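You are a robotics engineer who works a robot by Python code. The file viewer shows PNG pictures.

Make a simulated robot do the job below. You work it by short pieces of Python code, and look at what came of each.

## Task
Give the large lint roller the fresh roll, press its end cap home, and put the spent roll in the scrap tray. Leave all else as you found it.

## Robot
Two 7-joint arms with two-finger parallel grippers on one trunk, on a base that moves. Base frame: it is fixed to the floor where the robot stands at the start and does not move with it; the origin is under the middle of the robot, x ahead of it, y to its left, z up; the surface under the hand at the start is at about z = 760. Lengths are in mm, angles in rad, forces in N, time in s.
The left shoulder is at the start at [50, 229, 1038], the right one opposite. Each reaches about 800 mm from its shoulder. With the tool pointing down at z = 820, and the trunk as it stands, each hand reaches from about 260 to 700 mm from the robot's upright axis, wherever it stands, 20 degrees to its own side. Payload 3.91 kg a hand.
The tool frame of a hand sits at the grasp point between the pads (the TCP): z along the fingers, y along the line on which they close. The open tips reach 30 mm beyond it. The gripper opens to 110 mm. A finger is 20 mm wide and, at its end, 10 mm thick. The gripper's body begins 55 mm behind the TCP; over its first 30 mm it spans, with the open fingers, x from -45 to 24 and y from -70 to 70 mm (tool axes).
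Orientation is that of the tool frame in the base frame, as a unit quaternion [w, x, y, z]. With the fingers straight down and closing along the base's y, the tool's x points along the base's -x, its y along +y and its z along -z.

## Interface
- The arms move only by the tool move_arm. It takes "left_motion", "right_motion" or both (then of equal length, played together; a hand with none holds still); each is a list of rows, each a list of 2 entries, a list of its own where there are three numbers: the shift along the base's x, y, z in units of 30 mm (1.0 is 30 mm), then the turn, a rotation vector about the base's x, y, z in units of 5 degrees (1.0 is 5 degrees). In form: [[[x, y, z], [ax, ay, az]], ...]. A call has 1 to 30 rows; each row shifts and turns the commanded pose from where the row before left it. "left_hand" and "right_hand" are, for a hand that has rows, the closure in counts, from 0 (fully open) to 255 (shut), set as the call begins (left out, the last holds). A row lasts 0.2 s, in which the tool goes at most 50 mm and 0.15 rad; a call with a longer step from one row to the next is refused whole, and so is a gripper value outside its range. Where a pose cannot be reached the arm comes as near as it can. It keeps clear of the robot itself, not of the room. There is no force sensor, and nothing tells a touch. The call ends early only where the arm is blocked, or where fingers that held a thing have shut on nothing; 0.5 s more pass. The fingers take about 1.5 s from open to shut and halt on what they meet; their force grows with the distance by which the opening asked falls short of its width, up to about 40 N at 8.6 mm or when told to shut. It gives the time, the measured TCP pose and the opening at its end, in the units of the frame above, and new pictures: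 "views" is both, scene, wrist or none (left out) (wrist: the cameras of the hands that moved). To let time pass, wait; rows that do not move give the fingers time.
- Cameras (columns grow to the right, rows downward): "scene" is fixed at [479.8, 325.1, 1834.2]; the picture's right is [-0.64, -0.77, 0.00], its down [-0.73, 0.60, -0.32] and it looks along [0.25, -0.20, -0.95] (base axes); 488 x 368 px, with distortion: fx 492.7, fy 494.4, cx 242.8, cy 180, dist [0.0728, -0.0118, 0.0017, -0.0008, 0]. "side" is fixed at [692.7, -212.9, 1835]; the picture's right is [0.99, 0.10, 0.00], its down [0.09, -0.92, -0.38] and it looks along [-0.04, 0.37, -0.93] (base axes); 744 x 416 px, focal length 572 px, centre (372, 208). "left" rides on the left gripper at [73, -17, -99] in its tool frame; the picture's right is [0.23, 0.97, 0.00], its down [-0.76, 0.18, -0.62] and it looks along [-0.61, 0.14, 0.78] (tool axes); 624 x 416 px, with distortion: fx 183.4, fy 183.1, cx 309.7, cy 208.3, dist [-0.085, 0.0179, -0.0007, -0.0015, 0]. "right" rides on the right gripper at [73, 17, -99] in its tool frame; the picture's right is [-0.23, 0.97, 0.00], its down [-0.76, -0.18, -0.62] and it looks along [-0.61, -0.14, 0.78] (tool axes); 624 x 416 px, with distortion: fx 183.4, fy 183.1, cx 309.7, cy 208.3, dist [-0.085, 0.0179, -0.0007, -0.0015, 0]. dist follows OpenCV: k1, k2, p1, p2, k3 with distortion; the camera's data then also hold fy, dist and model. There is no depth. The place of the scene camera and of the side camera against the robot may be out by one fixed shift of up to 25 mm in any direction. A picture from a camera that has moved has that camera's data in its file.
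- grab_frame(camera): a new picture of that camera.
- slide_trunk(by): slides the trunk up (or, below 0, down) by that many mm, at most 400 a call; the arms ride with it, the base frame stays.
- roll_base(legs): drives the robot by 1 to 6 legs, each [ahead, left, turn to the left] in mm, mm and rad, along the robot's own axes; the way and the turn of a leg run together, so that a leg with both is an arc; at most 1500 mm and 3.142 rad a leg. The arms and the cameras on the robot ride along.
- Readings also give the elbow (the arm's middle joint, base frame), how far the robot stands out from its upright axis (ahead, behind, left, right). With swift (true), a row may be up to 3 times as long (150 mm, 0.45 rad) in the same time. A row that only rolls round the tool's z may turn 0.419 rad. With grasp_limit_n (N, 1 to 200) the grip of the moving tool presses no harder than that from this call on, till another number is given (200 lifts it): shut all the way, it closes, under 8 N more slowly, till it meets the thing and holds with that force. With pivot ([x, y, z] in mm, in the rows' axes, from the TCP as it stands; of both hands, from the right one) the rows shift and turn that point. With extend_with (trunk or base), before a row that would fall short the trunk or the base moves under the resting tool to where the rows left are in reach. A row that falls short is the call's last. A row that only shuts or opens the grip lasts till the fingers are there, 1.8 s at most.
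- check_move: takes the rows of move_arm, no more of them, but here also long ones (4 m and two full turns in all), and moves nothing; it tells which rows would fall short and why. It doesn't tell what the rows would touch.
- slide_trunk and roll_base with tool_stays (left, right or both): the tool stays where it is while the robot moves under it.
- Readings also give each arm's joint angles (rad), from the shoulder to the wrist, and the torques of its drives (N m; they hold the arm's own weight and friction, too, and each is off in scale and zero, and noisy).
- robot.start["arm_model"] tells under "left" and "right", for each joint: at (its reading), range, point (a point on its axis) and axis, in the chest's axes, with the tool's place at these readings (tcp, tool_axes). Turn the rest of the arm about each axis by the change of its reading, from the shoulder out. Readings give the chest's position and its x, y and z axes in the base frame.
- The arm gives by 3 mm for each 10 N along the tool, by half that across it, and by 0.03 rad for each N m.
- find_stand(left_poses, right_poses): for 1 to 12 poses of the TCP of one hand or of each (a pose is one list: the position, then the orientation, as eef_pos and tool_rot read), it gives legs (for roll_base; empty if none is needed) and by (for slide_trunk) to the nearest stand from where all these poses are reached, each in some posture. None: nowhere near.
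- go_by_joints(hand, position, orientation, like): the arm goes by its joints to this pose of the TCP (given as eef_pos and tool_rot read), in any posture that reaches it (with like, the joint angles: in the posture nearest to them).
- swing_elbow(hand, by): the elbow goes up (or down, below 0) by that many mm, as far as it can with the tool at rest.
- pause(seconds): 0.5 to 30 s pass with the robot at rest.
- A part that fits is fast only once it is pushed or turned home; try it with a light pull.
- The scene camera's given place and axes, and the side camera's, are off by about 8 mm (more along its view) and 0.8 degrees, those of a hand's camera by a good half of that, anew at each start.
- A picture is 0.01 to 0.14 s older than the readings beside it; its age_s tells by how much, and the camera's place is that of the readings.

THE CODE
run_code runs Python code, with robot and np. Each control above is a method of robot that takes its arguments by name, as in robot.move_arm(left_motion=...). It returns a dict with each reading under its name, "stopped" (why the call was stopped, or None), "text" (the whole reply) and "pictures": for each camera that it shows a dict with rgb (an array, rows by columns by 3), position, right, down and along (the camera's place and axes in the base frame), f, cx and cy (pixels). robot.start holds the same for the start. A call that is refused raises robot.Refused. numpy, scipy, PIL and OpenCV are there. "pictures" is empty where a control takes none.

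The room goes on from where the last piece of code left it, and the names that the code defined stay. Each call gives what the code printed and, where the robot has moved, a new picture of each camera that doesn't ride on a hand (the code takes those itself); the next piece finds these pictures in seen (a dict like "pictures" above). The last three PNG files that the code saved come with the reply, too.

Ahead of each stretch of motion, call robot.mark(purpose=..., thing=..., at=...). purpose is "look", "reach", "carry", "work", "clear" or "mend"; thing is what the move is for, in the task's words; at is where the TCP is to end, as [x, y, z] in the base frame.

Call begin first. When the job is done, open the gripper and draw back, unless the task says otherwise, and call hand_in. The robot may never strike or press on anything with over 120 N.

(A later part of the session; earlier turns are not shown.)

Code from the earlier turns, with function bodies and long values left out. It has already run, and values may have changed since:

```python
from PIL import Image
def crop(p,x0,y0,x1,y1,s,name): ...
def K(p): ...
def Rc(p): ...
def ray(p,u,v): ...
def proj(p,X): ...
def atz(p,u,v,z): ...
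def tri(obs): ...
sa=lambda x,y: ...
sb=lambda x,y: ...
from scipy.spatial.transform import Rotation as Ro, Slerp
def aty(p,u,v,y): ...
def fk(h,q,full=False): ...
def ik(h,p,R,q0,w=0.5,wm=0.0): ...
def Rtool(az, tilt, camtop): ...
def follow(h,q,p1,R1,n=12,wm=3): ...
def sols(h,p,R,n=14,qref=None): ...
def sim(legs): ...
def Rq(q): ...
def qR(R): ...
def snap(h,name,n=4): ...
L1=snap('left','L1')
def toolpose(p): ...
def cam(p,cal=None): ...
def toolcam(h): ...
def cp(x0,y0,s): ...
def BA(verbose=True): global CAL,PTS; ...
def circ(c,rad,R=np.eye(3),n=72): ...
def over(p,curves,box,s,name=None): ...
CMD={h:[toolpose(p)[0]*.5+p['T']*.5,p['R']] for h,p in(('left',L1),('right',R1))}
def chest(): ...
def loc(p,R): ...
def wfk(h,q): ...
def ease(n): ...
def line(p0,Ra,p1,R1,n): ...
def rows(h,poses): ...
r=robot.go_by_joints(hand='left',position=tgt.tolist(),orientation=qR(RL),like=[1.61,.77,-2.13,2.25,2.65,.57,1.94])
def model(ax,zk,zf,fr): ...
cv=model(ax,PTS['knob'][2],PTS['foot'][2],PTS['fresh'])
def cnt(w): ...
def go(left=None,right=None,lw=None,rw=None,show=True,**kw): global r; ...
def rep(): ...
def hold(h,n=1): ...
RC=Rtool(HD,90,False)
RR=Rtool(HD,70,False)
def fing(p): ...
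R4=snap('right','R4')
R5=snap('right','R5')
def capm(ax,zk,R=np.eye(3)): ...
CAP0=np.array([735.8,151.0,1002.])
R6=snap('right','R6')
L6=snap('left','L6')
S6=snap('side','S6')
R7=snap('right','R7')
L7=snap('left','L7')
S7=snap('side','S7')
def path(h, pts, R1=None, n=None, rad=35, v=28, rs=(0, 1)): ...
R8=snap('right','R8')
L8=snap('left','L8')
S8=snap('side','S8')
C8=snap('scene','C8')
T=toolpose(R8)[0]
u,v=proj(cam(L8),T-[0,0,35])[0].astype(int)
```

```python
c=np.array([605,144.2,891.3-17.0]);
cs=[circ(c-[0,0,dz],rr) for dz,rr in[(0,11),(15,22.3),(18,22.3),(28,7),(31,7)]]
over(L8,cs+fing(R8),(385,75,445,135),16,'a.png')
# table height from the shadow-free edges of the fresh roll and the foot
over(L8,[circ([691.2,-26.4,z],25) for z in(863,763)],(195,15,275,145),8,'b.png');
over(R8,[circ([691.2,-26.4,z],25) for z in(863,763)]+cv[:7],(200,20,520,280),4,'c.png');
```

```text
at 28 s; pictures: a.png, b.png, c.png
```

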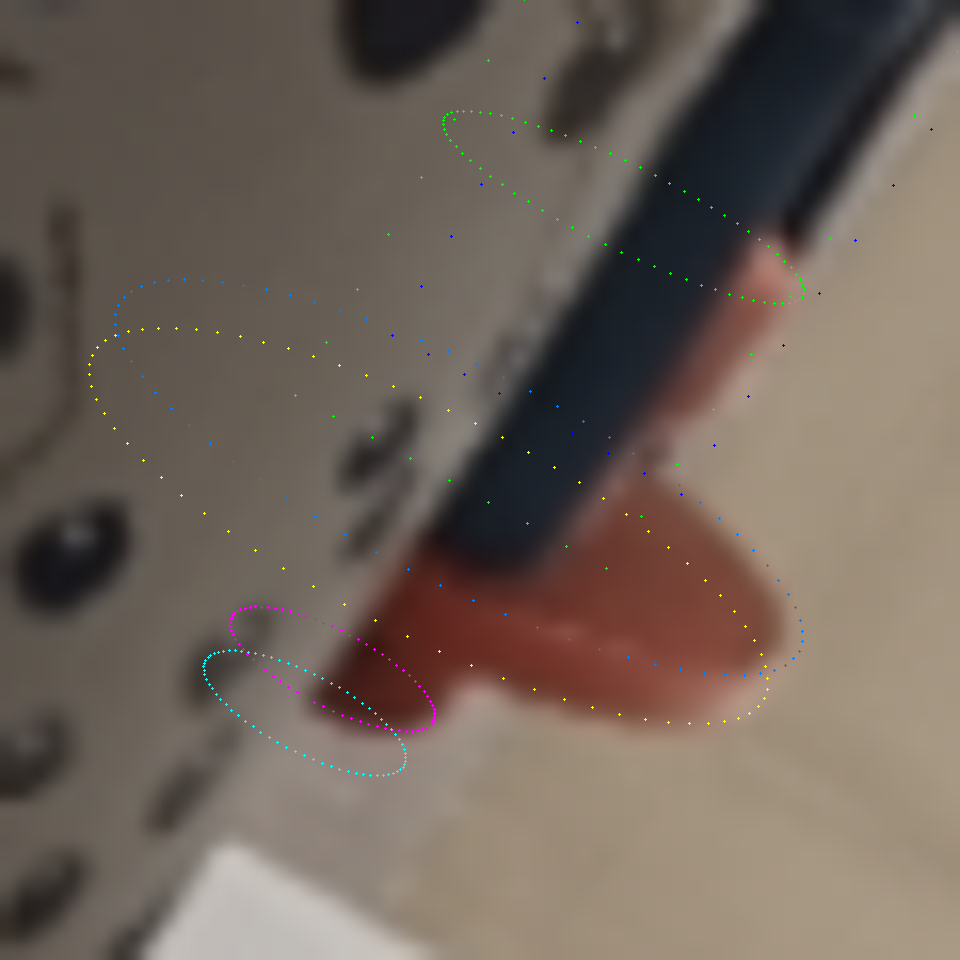

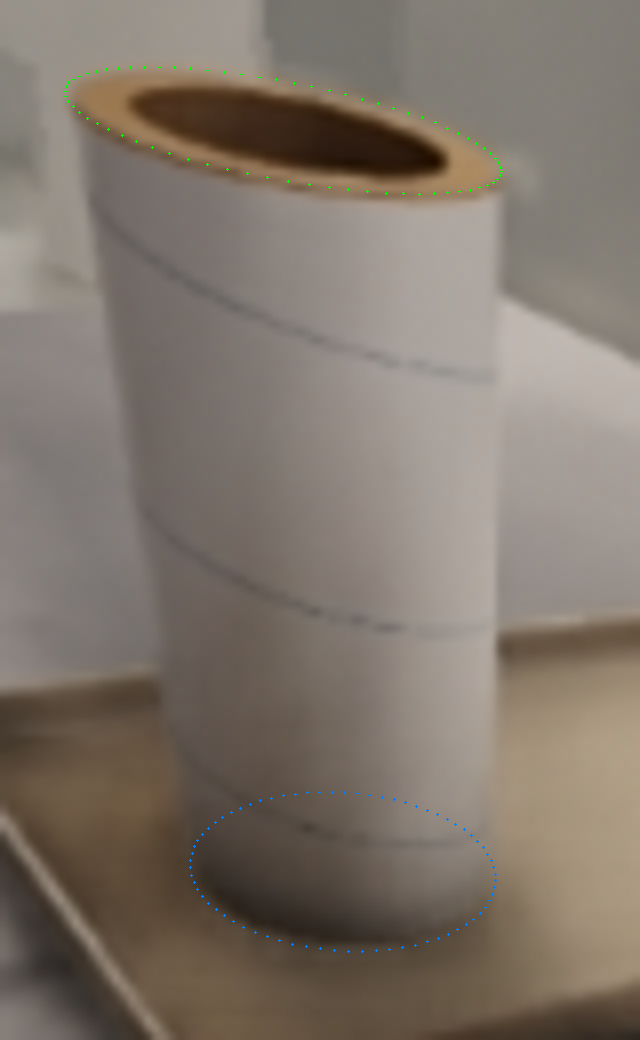

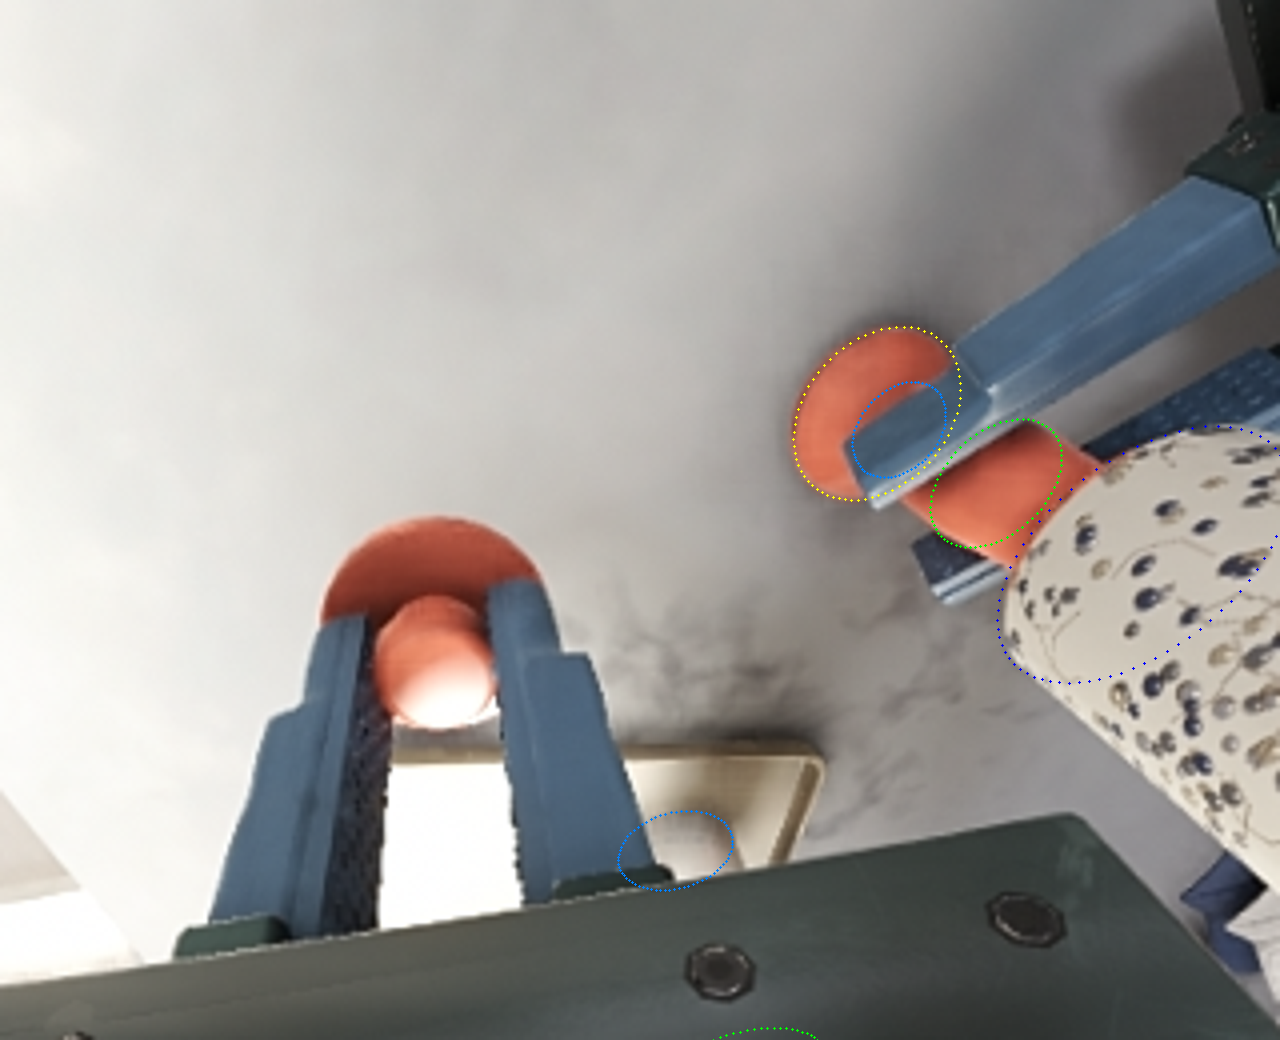

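```python
CAPD=np.array([603,152,803.3])
robot.mark(purpose='carry',thing='end cap',at=CAPD.tolist())
go(right=line(*CMD['right'],CAPD+[0,0,5],RC,5)+[(CAPD+[0,0,2],RC),(CAPD,RC)])
R9=snap('right','R9');L9=snap('left','L9');print(toolpose(R9)[0]-CAPD)
c=np.array([603,151.2,803.3+1.3-17.0]);
cs=[circ(c-[0,0,dz],rr) for dz,rr in[(0,11),(15,22.3),(18,22.3),(28,7)]]
u,v=proj(cam(L9),c-[0,0,15])[0].astype(int)
over(L9,cs,(u-30,v-30,u+30,v+30),16,'a.png')
Image.fromarray(np.hstack([over(p,[],(260,120,360,220),7) for p in(R8,R9)])).save('b.png')
```

```text
t 29.8 stopped None chest [764.3, 646.8, 1037.9] {"right joints allow a turn about the tool's z of": [5.236, -0.698]}
  left [743.3 157.6 819.2] err [ 1.7  -0.   -0.39] rot [ 0.18  0.09 -0.12] w 27.3 q [1.44, 0.415, -1.977, 1.833, 2.707, 0.522, 1.936] tq [12.26, -0.29, 6.6, 1.1, -0.56, 0.53, -0.02]
  right [602.1 152.7 805.8] err [-0.9  0.7  2.5] rot [-0.09  0.08 -0.15] w 21.2 q [1.813, 0.787, -2.035, 1.751, -1.449, 1.257, -2.236] tq [12.54, -1.61, 5.85, -0.33, -0.01, 0.09, 0.07]
[-0.83 -0.13  1.32]
at 30 s; pictures: scene, side, a.png, b.png
```

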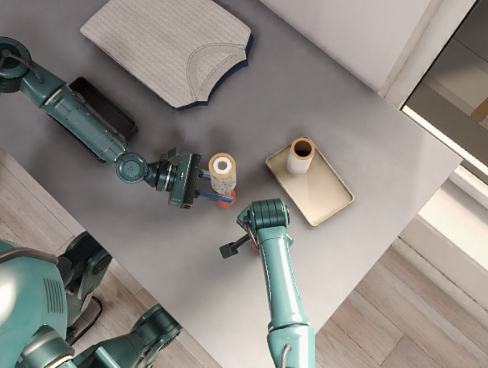

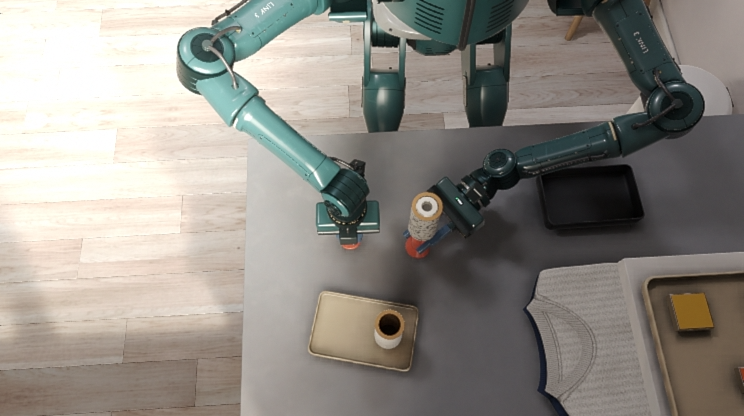

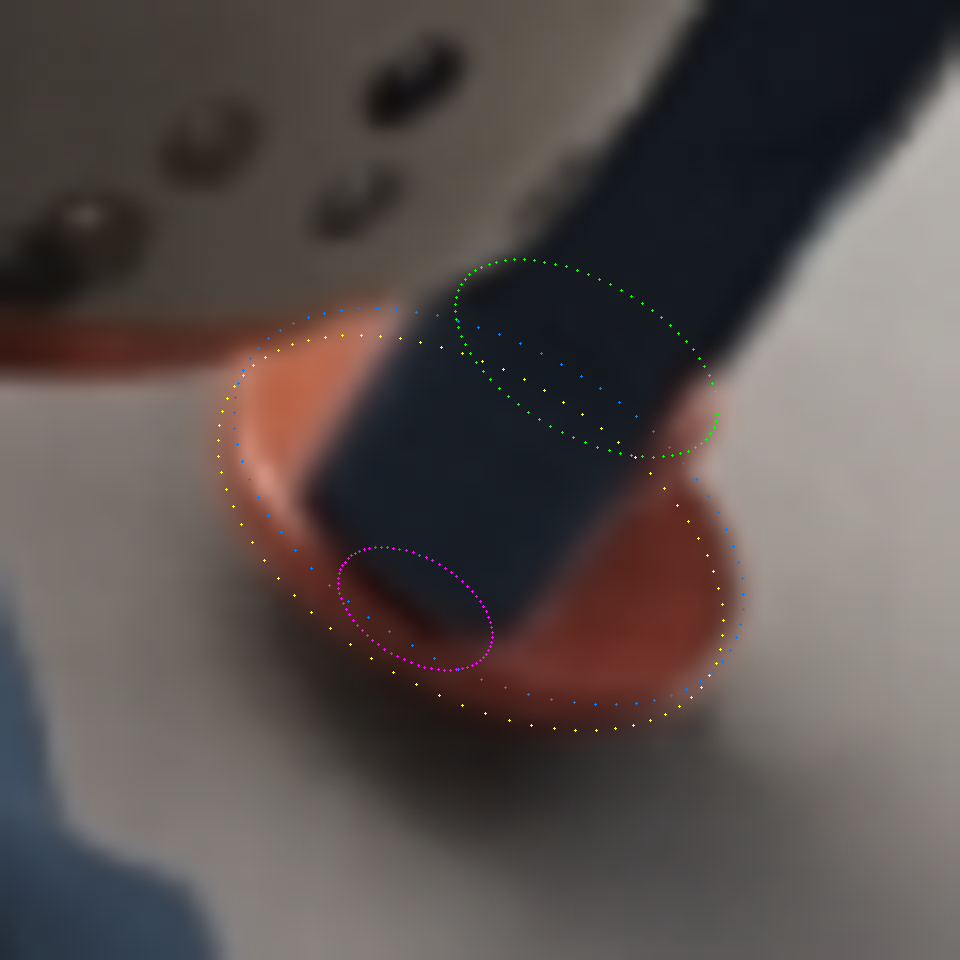

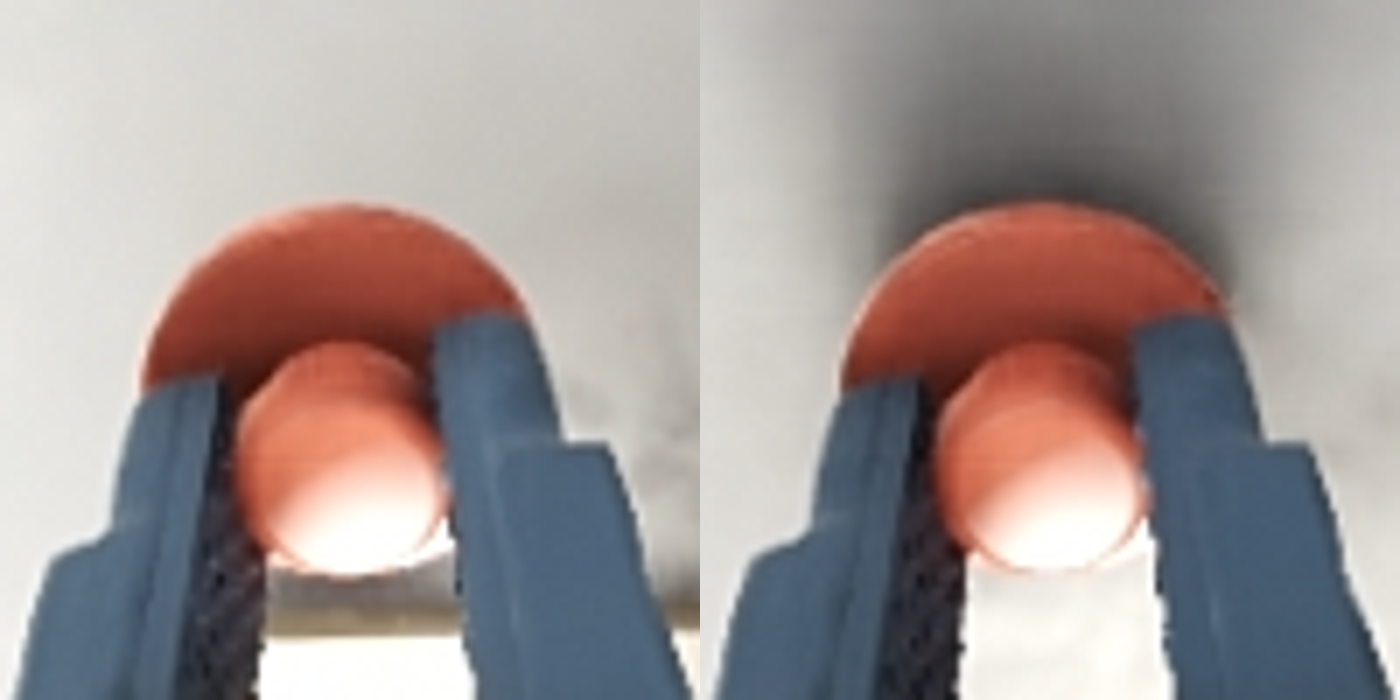

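```python
robot.mark(purpose='clear',thing='end cap',at=CAPD.tolist())
go(right=hold('right'),rw=42)
R10=snap('right','R10');L10=snap('left','L10')
Image.fromarray(np.hstack([over(p,cs,(u-30,v-30,u+30,v+30),11) for p in(L9,L10)])).save('a.png')
Image.fromarray(np.hstack([over(p,[],(260,120,360,220),7) for p in(R9,R10)])).save('b.png')
```

```text
t 30.6 stopped None chest [764.3, 646.8, 1037.9] {"right joints allow a turn about the tool's z of": [5.236, -0.698]}
  left [743.3 157.5 819.2] err [ 1.7  -0.1  -0.39] rot [ 0.18  0.09 -0.12] w 27.3 q [1.44, 0.415, -1.977, 1.833, 2.707, 0.522, 1.936] tq [12.52, -0.1, 6.64, 1.28, -0.55, 0.49, -0.02]
  right [602.2 152.8 805.8] err [-0.8  0.8  2.5] rot [-0.09  0.08 -0.15] w 42.1 q [1.813, 0.787, -2.035, 1.751, -1.449, 1.257, -2.236] tq [12.8, -1.37, 6.14, -0.85, 0.02, 0.09, 0.01]
at 31 s; pictures: scene, side, a.png, b.png
```

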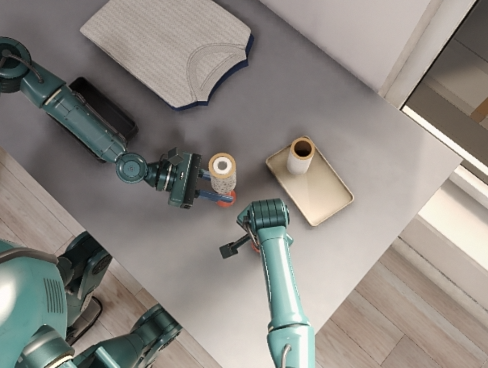

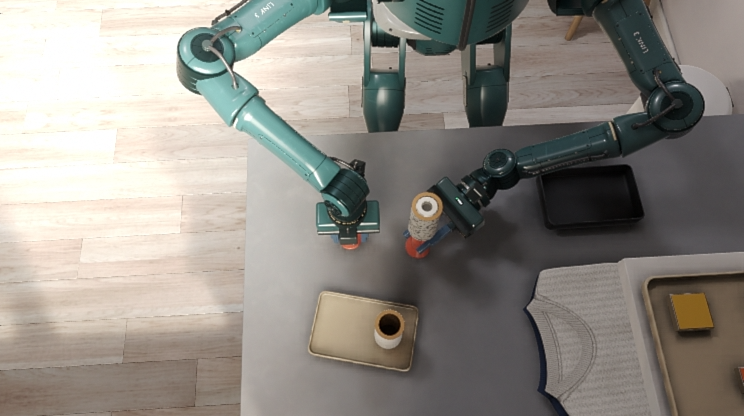

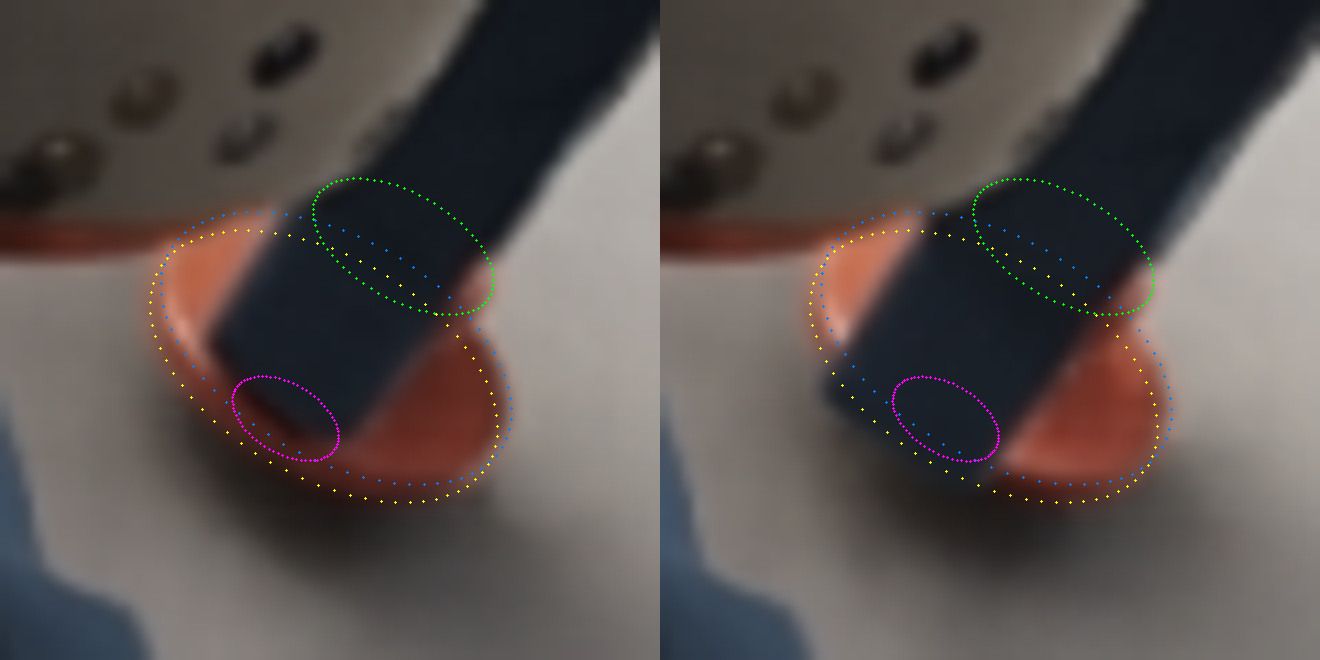

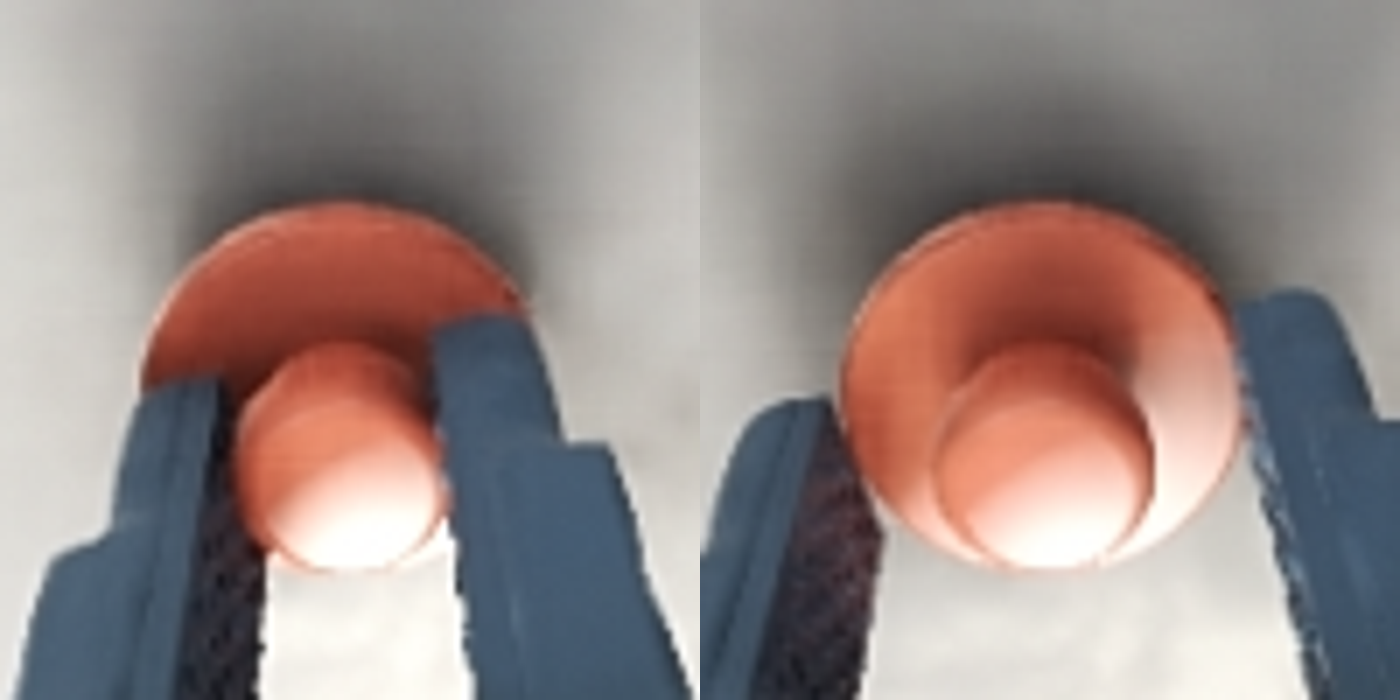

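```python
OFF=np.array([0.5,0.2,-1.3])   # commanded minus true, right hand
def rollpose(x,y,ztop): return np.array([x,y,ztop-22.])-5*RR[:,2]+OFF
ROLL0=rollpose(735.2,150.6,967)
robot.mark(purpose='reach',thing='spent roll',at=ROLL0.round(1).tolist())
pp=path('right',[[603,152,850],[625,152,1030],[ROLL0[0],ROLL0[1],1030],ROLL0],RR,rad=[20,60,35],rs=(.12,.8))
print(np.array([p for p,_ in pp]))
go(right=pp,rw=70)
R11=snap('right','R11');L11=snap('left','L11');print(toolpose(R11)[0]-ROLL0)
def rollm(x,y,zt): return [circ([x,y,zt],25),circ([x,y,zt],18),circ([x,y,zt-100],25),circ([x,y,zt],8)]
over(R11,rollm(735.2,150.6,967)+fing(R11),(220,40,420,270),5,'a.png');
```

```text
[[ 603.    152.    816.68]
 [ 603.07  152.    836.68]
 [ 604.58  152.    862.15]
 [ 608.12  152.    891.87]
 [ 612.15  152.    924.86]
 [ 616.45  152.    960.05]
 [ 624.05  152.01  995.66]
 [ 647.52  152.11 1022.69]
 [ 681.81  152.26 1030.  ]
 [ 714.87  152.4  1028.08]
 [ 734.15  152.49 1007.2 ]
 [ 735.48  152.5   981.78]
 [ 735.48  152.5   961.78]
 [ 735.48  152.5   948.4 ]]
t 33.9 stopped None chest [764.3, 647.1, 1038.6] {"right joints allow a turn about the tool's z of": [4.887, -1.047]}
  left [743.2 157.6 819.2] err [ 1.6  -0.   -0.39] rot [ 0.18  0.09 -0.12] w 27.3 q [1.436, 0.415, -1.977, 1.831, 2.704, 0.522, 1.936] tq [12.18, -0.14, 6.64, 0.92, -0.56, 0.5, 0.0]
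  right [735.  152.5 949.2] err [-0.48  0.    0.8 ] rot [0.24 0.19 0.17] w 70.0 q [2.07, 0.506, -1.894, 1.813, -1.494, 1.3, -1.871] tq [12.24, -0.28, 5.5, -1.92, -0.29, -0.1, 0.05]
[-1.14 -2.15  1.64]
at 34 s; pictures: scene, side, a.png
```

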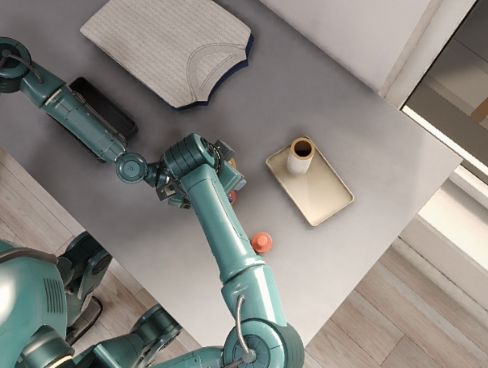

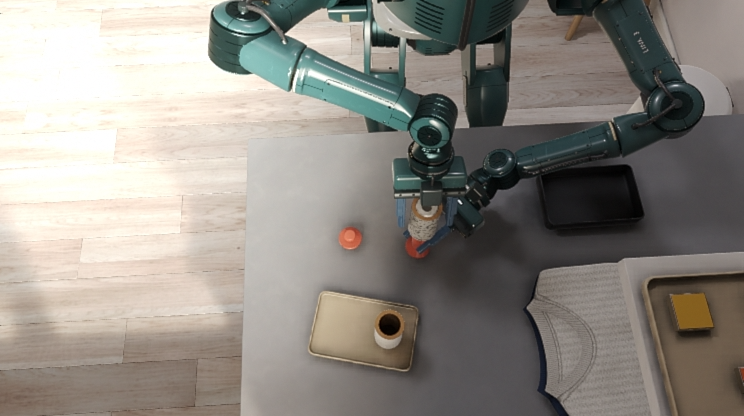

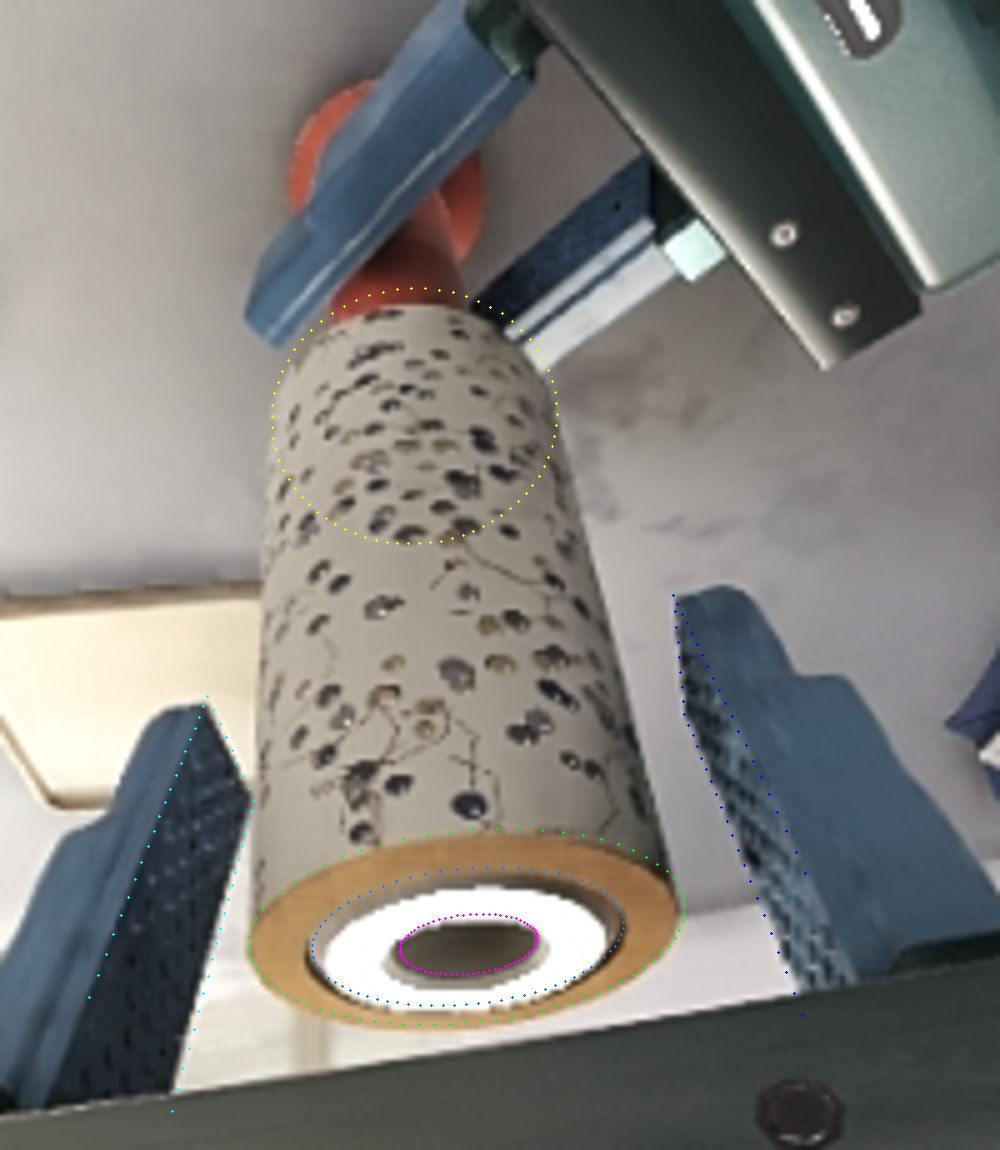

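```python
go(right=hold('right'),rw=0,grasp_limit_n=15)
R12=snap('right','R12');L12=snap('left','L12')
assert 44<r['right_gripper_width']<54
robot.mark(purpose='work',thing='spent roll',at=(ROLL0+[0,0,118]).round(1).tolist())
go(right=line(*CMD['right'],ROLL0+[0,0,118],RR,9))
R13=snap('right','R13');L13=snap('left','L13');S13=snap('side','S13')
Image.fromarray(np.hstack([over(p,[],(240,40,380,260),5) for p in(R12,R13)])).save('a.png')
Image.fromarray(np.hstack([over(p,[],(230,0,480,260),3) for p in(L12,L13)])).save('b.png')
over(S13,[],(390,150,470,270),8,'c.png');
```

```text
t 36.0 stopped None chest [764.4, 647.0, 1038.6] {"right joints allow a turn about the tool's z of": [4.887, -1.047]}
  left [743.2 157.5 819.2] err [ 1.6  -0.1  -0.39] rot [ 0.18  0.09 -0.12] w 27.3 q [1.436, 0.415, -1.977, 1.831, 2.704, 0.522, 1.936] tq [12.51, -0.01, 6.63, 1.25, -0.56, 0.5, -0.02]
  right [735.  152.7 948.8] err [-0.48  0.2   0.4 ] rot [0.24 0.19 0.17] w 49.4 q [2.07, 0.506, -1.894, 1.813, -1.496, 1.3, -1.869] tq [12.78, -0.14, 6.31, -1.99, -0.22, 0.01, -0.02]
t 38.3 stopped None chest [764.4, 647.0, 1038.2] {"right joints allow a turn about the tool's z of": [5.411, -0.873]}
  left [743.3 157.6 819.2] err [ 1.7  -0.   -0.39] rot [ 0.18  0.09 -0.12] w 27.3 q [1.438, 0.415, -1.977, 1.831, 2.705, 0.522, 1.936] tq [12.79, 0.09, 6.22, 1.49, -0.47, 0.51, -0.05]
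  right [ 735.   152.9 1067. ] err [-0.48  0.4   0.6 ] rot [0.09 0.02 0.2 ] w 49.4 q [2.229, 0.475, -1.77, 1.632, -1.299, 1.503, -2.026] tq [12.0, 0.09, 5.46, -2.79, -0.17, -0.13, -0.06]
at 38 s; pictures: scene, side, a.png, b.png, c.png
```

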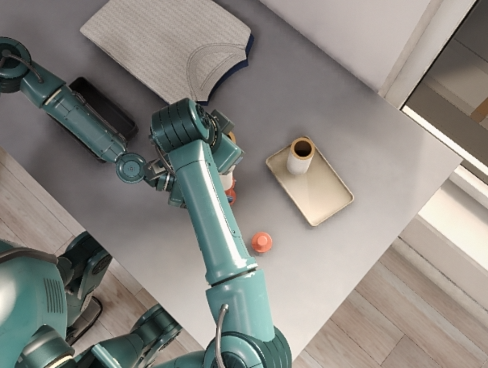

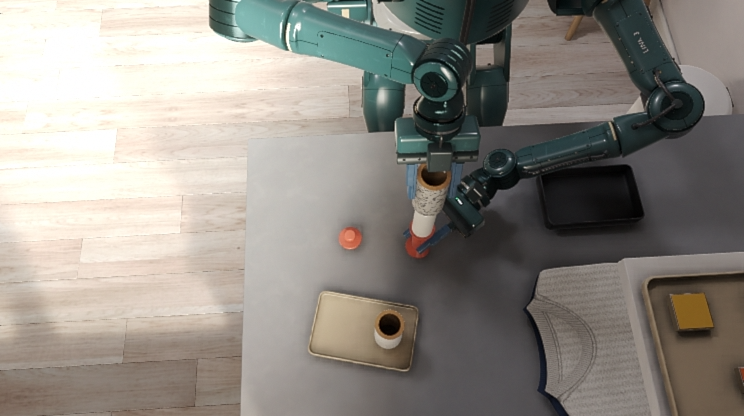

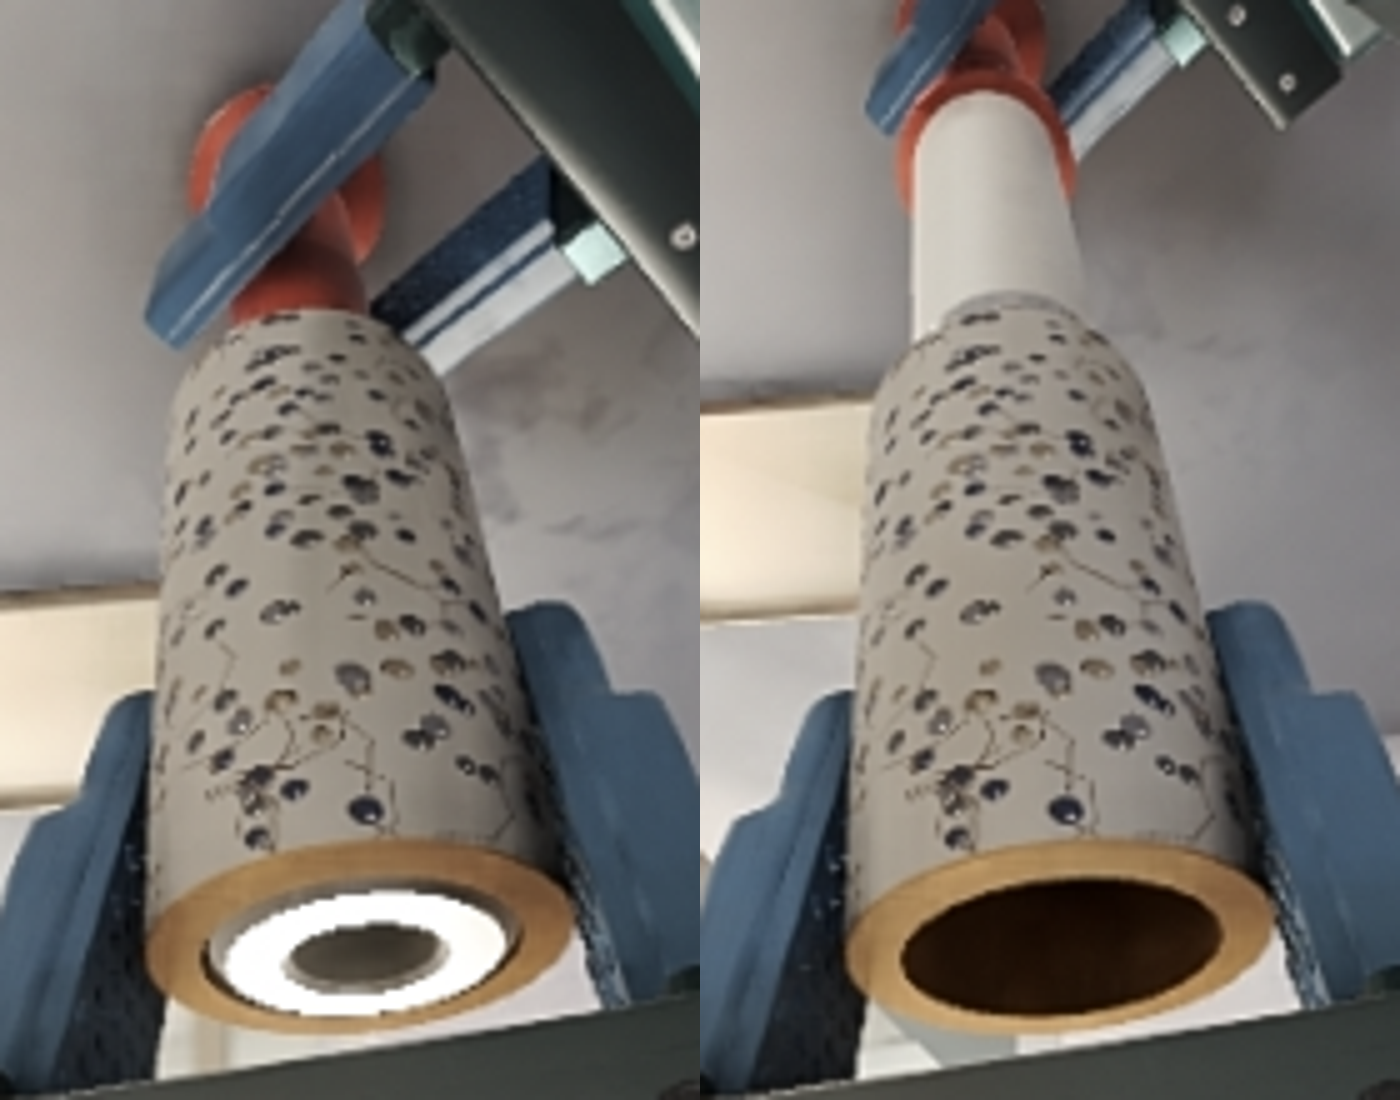

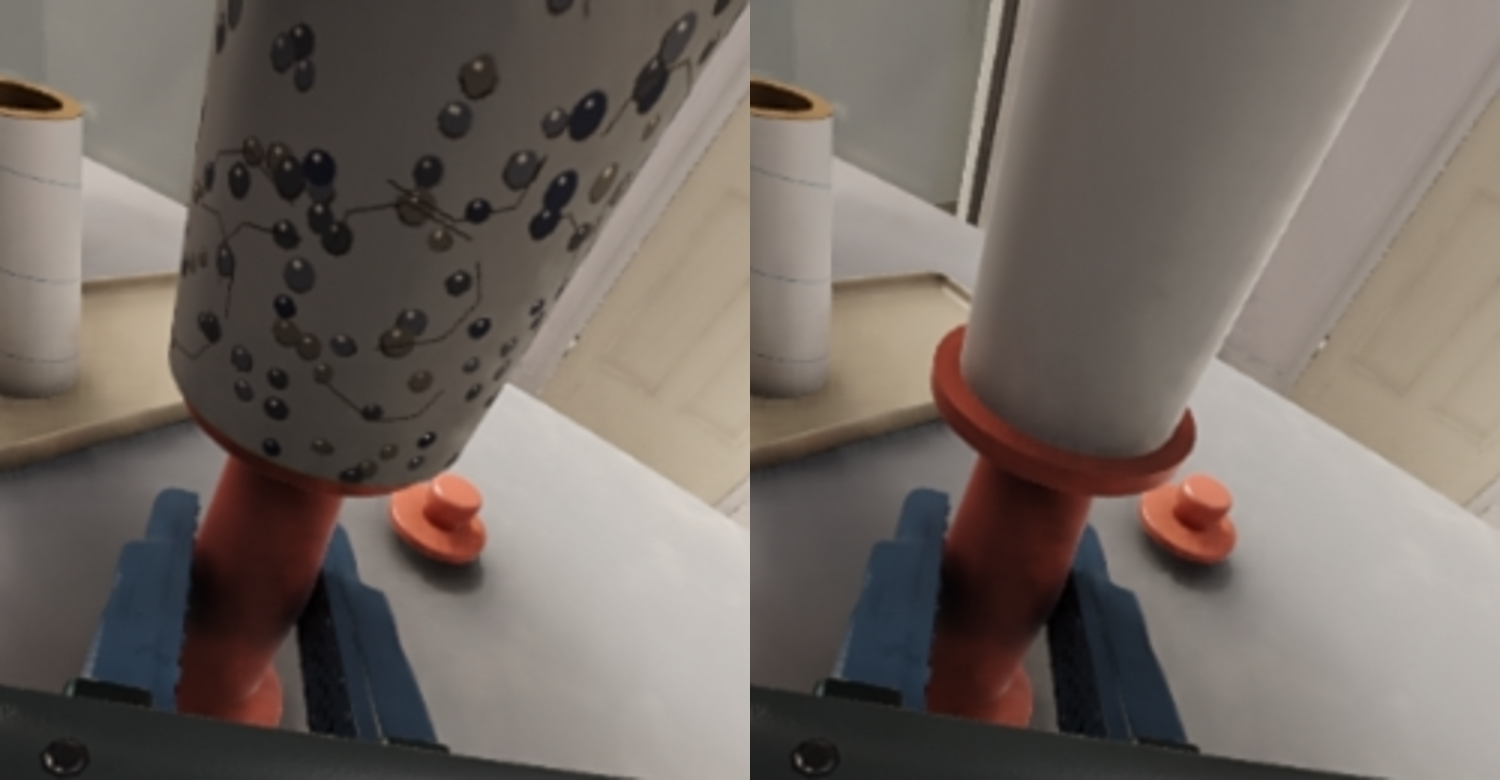

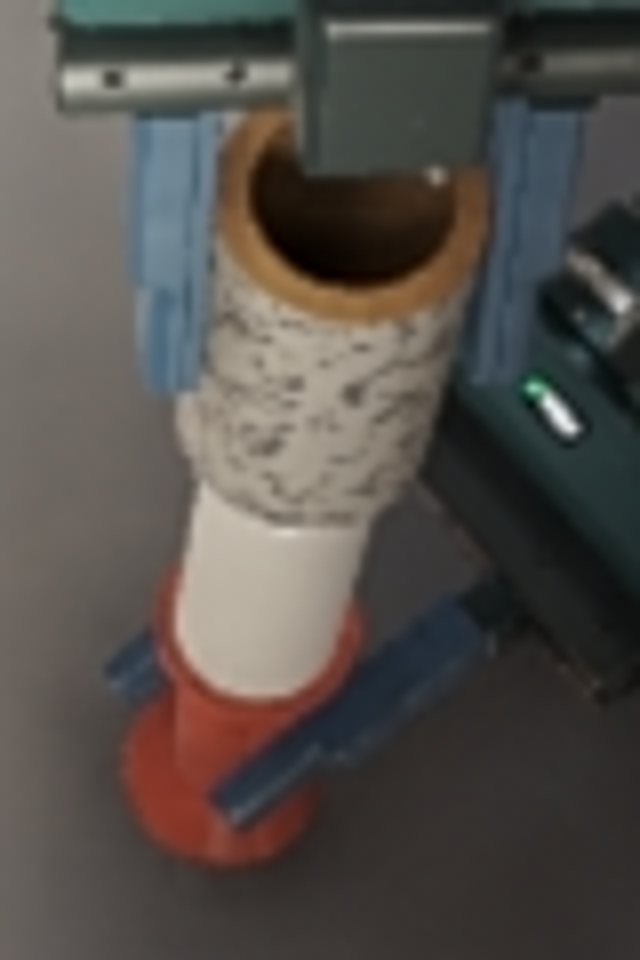

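```python
SPD=rollpose(650,245,858.3)
pp=path('right',[[SPD[0],SPD[1],1072],SPD+[0,0,5]],rad=75,v=30)+[(SPD+[0,0,2],RR),(SPD,RR)]
print(np.array([p for p,_ in pp]))
ck=robot.check_move(right_motion=rows('right',pp))['text'];print(ck);assert 'every row' in ck
robot.mark(purpose='carry',thing='spent roll',at=SPD.round(1).tolist())
go(right=pp)
R14=snap('right','R14');L14=snap('left','L14');print(toolpose(R14)[0]-SPD)
Image.fromarray(np.hstack([over(p,[],(240,40,380,260),4) for p in(R13,R14)])).save('a.png')
over(L14,rollm(650,245,859),(380,100,624,330),4,'b.png');
```

```text
[[ 725.27  163.81 1067.07]
 [ 709.33  181.47 1068.12]
 [ 688.92  204.08 1068.28]
 [ 666.79  228.61 1057.23]
 [ 652.76  244.15 1026.32]
 [ 650.28  246.9   987.6 ]
 [ 650.28  246.9   949.5 ]
 [ 650.28  246.9   914.26]
 [ 650.28  246.9   883.77]
 [ 650.28  246.9   859.95]
 [ 650.28  246.9   844.7 ]
 [ 650.28  246.9   841.7 ]
 [ 650.28  246.9   839.7 ]]
every row is in reach
t 41.1 stopped None chest [763.3, 647.2, 1038.6] {"right joints allow a turn about the tool's z of": [4.712, -1.571]}
  left [743.3 157.6 819.2] err [ 1.7  -0.   -0.39] rot [ 0.18  0.09 -0.12] w 27.3 q [1.44, 0.415, -1.977, 1.833, 2.707, 0.522, 1.936] tq [12.2, -0.17, 6.85, 1.32, -0.62, 0.48, 0.0]
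  right [651.4 245.5 841.1] err [ 1.12 -1.4   1.4 ] rot [0.41 0.19 0.09] w 49.4 q [1.972, 0.815, -2.075, 2.332, -1.874, 1.213, -1.581] tq [9.02, -1.77, 4.31, -0.63, -0.25, 0.31, -0.02]
[-0.69 -1.59  1.45]
at 41 s; pictures: scene, side, a.png, b.png
```

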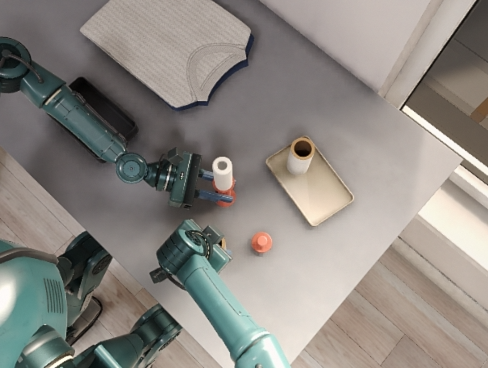

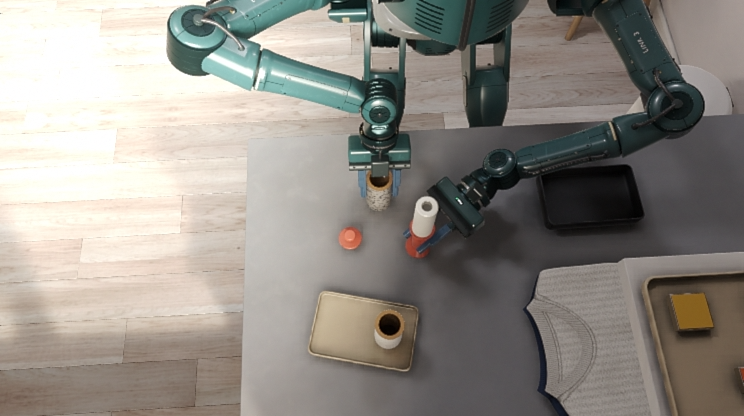

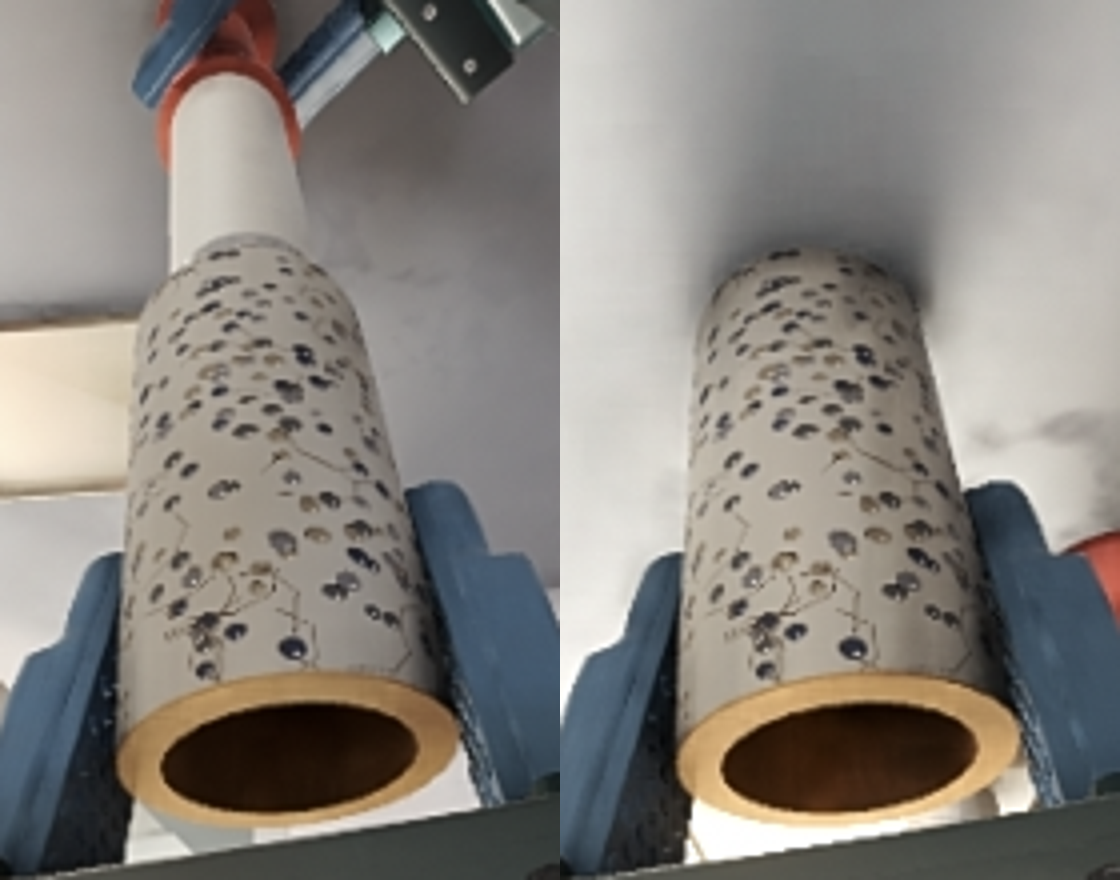

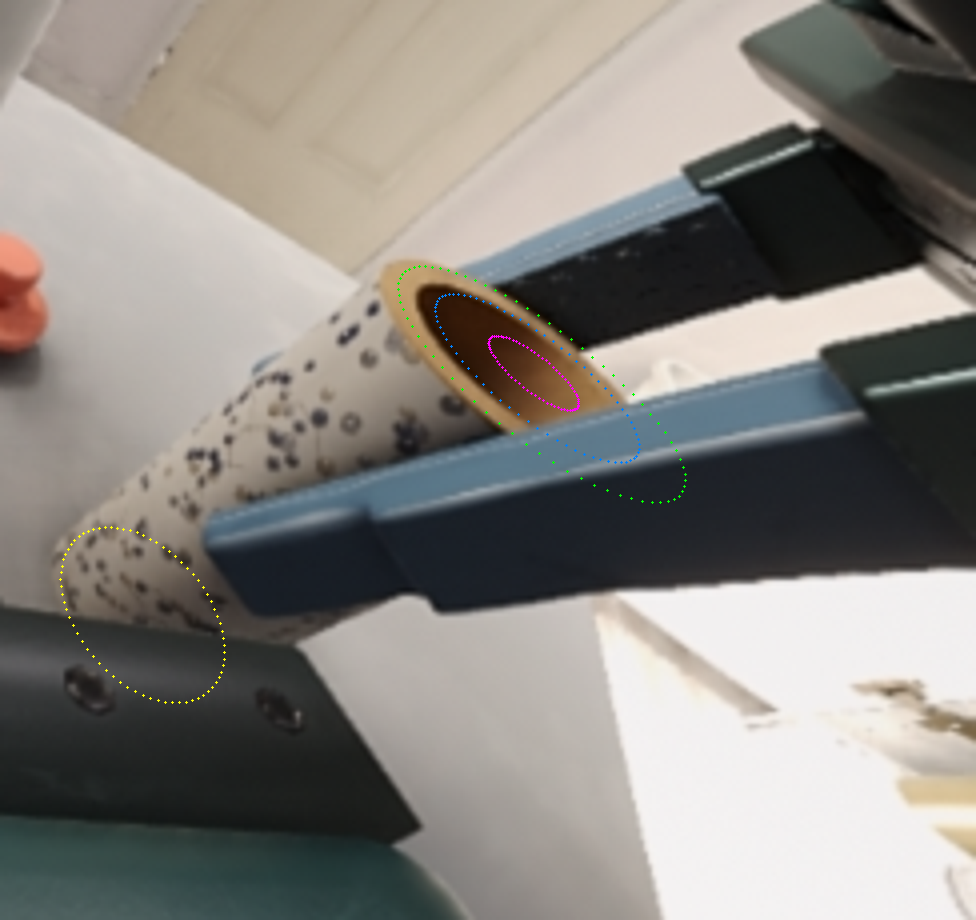

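```python
robot.mark(purpose='clear',thing='spent roll',at=SPD.round(1).tolist())
go(right=hold('right'),rw=70)
R15=snap('right','R15')
FR=rollpose(691.2,-26.6,862.7)
pp=path('right',[SPD+[0,0,120],[655,80,965],FR+[0,0,95],FR],rad=[60,50,50],v=27)
print(np.array([p for p,_ in pp]))
ck=robot.check_move(right_motion=rows('right',pp))['text'];print(ck);assert 'every row' in ck
robot.mark(purpose='reach',thing='fresh roll',at=FR.round(1).tolist())
go(right=pp)
R16=snap('right','R16');L16=snap('left','L16');print(toolpose(R16)[0]-FR)
def overtool(p,curves,box,s,name=None):
    q=toolcam(p['hand']);q['rgb']=p['rgb'];return over(q,curves,box,s,name)
T,R=toolpose(R11);REF=[(c-T)@R for c in [circ([735.2,150.6,967],25),circ([735.2,150.6,967],18),circ([735.2,148.6,868],25)]]
Image.fromarray(np.hstack([overtool(p,REF,(250,80,370,260),6) for p in(R11,R16)])).save('a.png')
Image.fromarray(np.hstack([overtool(p,REF,(250,80,370,260),4) for p in(R14,R15)])).save('b.png')
```

```text
t 41.9 stopped None chest [763.1, 647.1, 1038.6] {"right joints allow a turn about the tool's z of": [4.712, -1.571]}
  left [743.2 157.6 819.2] err [ 1.6  -0.   -0.39] rot [ 0.18  0.09 -0.12] w 27.3 q [1.44, 0.415, -1.977, 1.833, 2.707, 0.522, 1.936] tq [12.28, -0.05, 6.63, 1.17, -0.56, 0.49, -0.03]
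  right [650.5 244.7 839.4] err [ 0.22 -2.2  -0.3 ] rot [0.41 0.19 0.09] w 69.5 q [1.969, 0.813, -2.075, 2.33, -1.878, 1.213, -1.58] tq [10.14, -1.66, 5.35, -0.09, -0.3, 0.04, 0.1]
[[650.28 246.9  852.11]
 [650.28 246.9  869.99]
 [650.28 246.9  892.6 ]
 [650.33 244.98 919.09]
 [650.71 231.65 945.36]
 [651.52 203.16 959.78]
 [652.48 169.04 962.17]
 [653.48 133.72 963.29]
 [656.03  98.12 963.08]
 [662.34  63.55 959.53]
 [671.95  31.35 952.96]
 [682.07   2.31 943.01]
 [689.   -17.57 922.4 ]
 [691.36 -24.36 896.99]
 [691.48 -24.7  874.39]
 [691.48 -24.7  856.51]
 [691.48 -24.7  844.1 ]]
every row is in reach
t 45.7 stopped None chest [763.2, 647.1, 1038.9] {"right joints allow a turn about the tool's z of": [5.411, -0.524]}
  left [743.2 157.5 819.2] err [ 1.6  -0.1  -0.39] rot [ 0.18  0.09 -0.12] w 27.3 q [1.44, 0.415, -1.977, 1.833, 2.705, 0.522, 1.936] tq [12.15, -0.12, 6.7, 1.06, -0.63, 0.45, -0.01]
  right [693.4 -24.2 843.5] err [ 1.92  0.5  -0.6 ] rot [0.41 0.19 0.09] w 69.5 q [1.714, 0.358, -1.92, 1.058, -1.532, 1.115, -2.419] tq [17.23, -0.52, 4.85, -1.15, -0.18, -0.24, 0.08]
[ 1.   -0.74 -0.24]
at 46 s; pictures: scene, side, a.png, b.png
```

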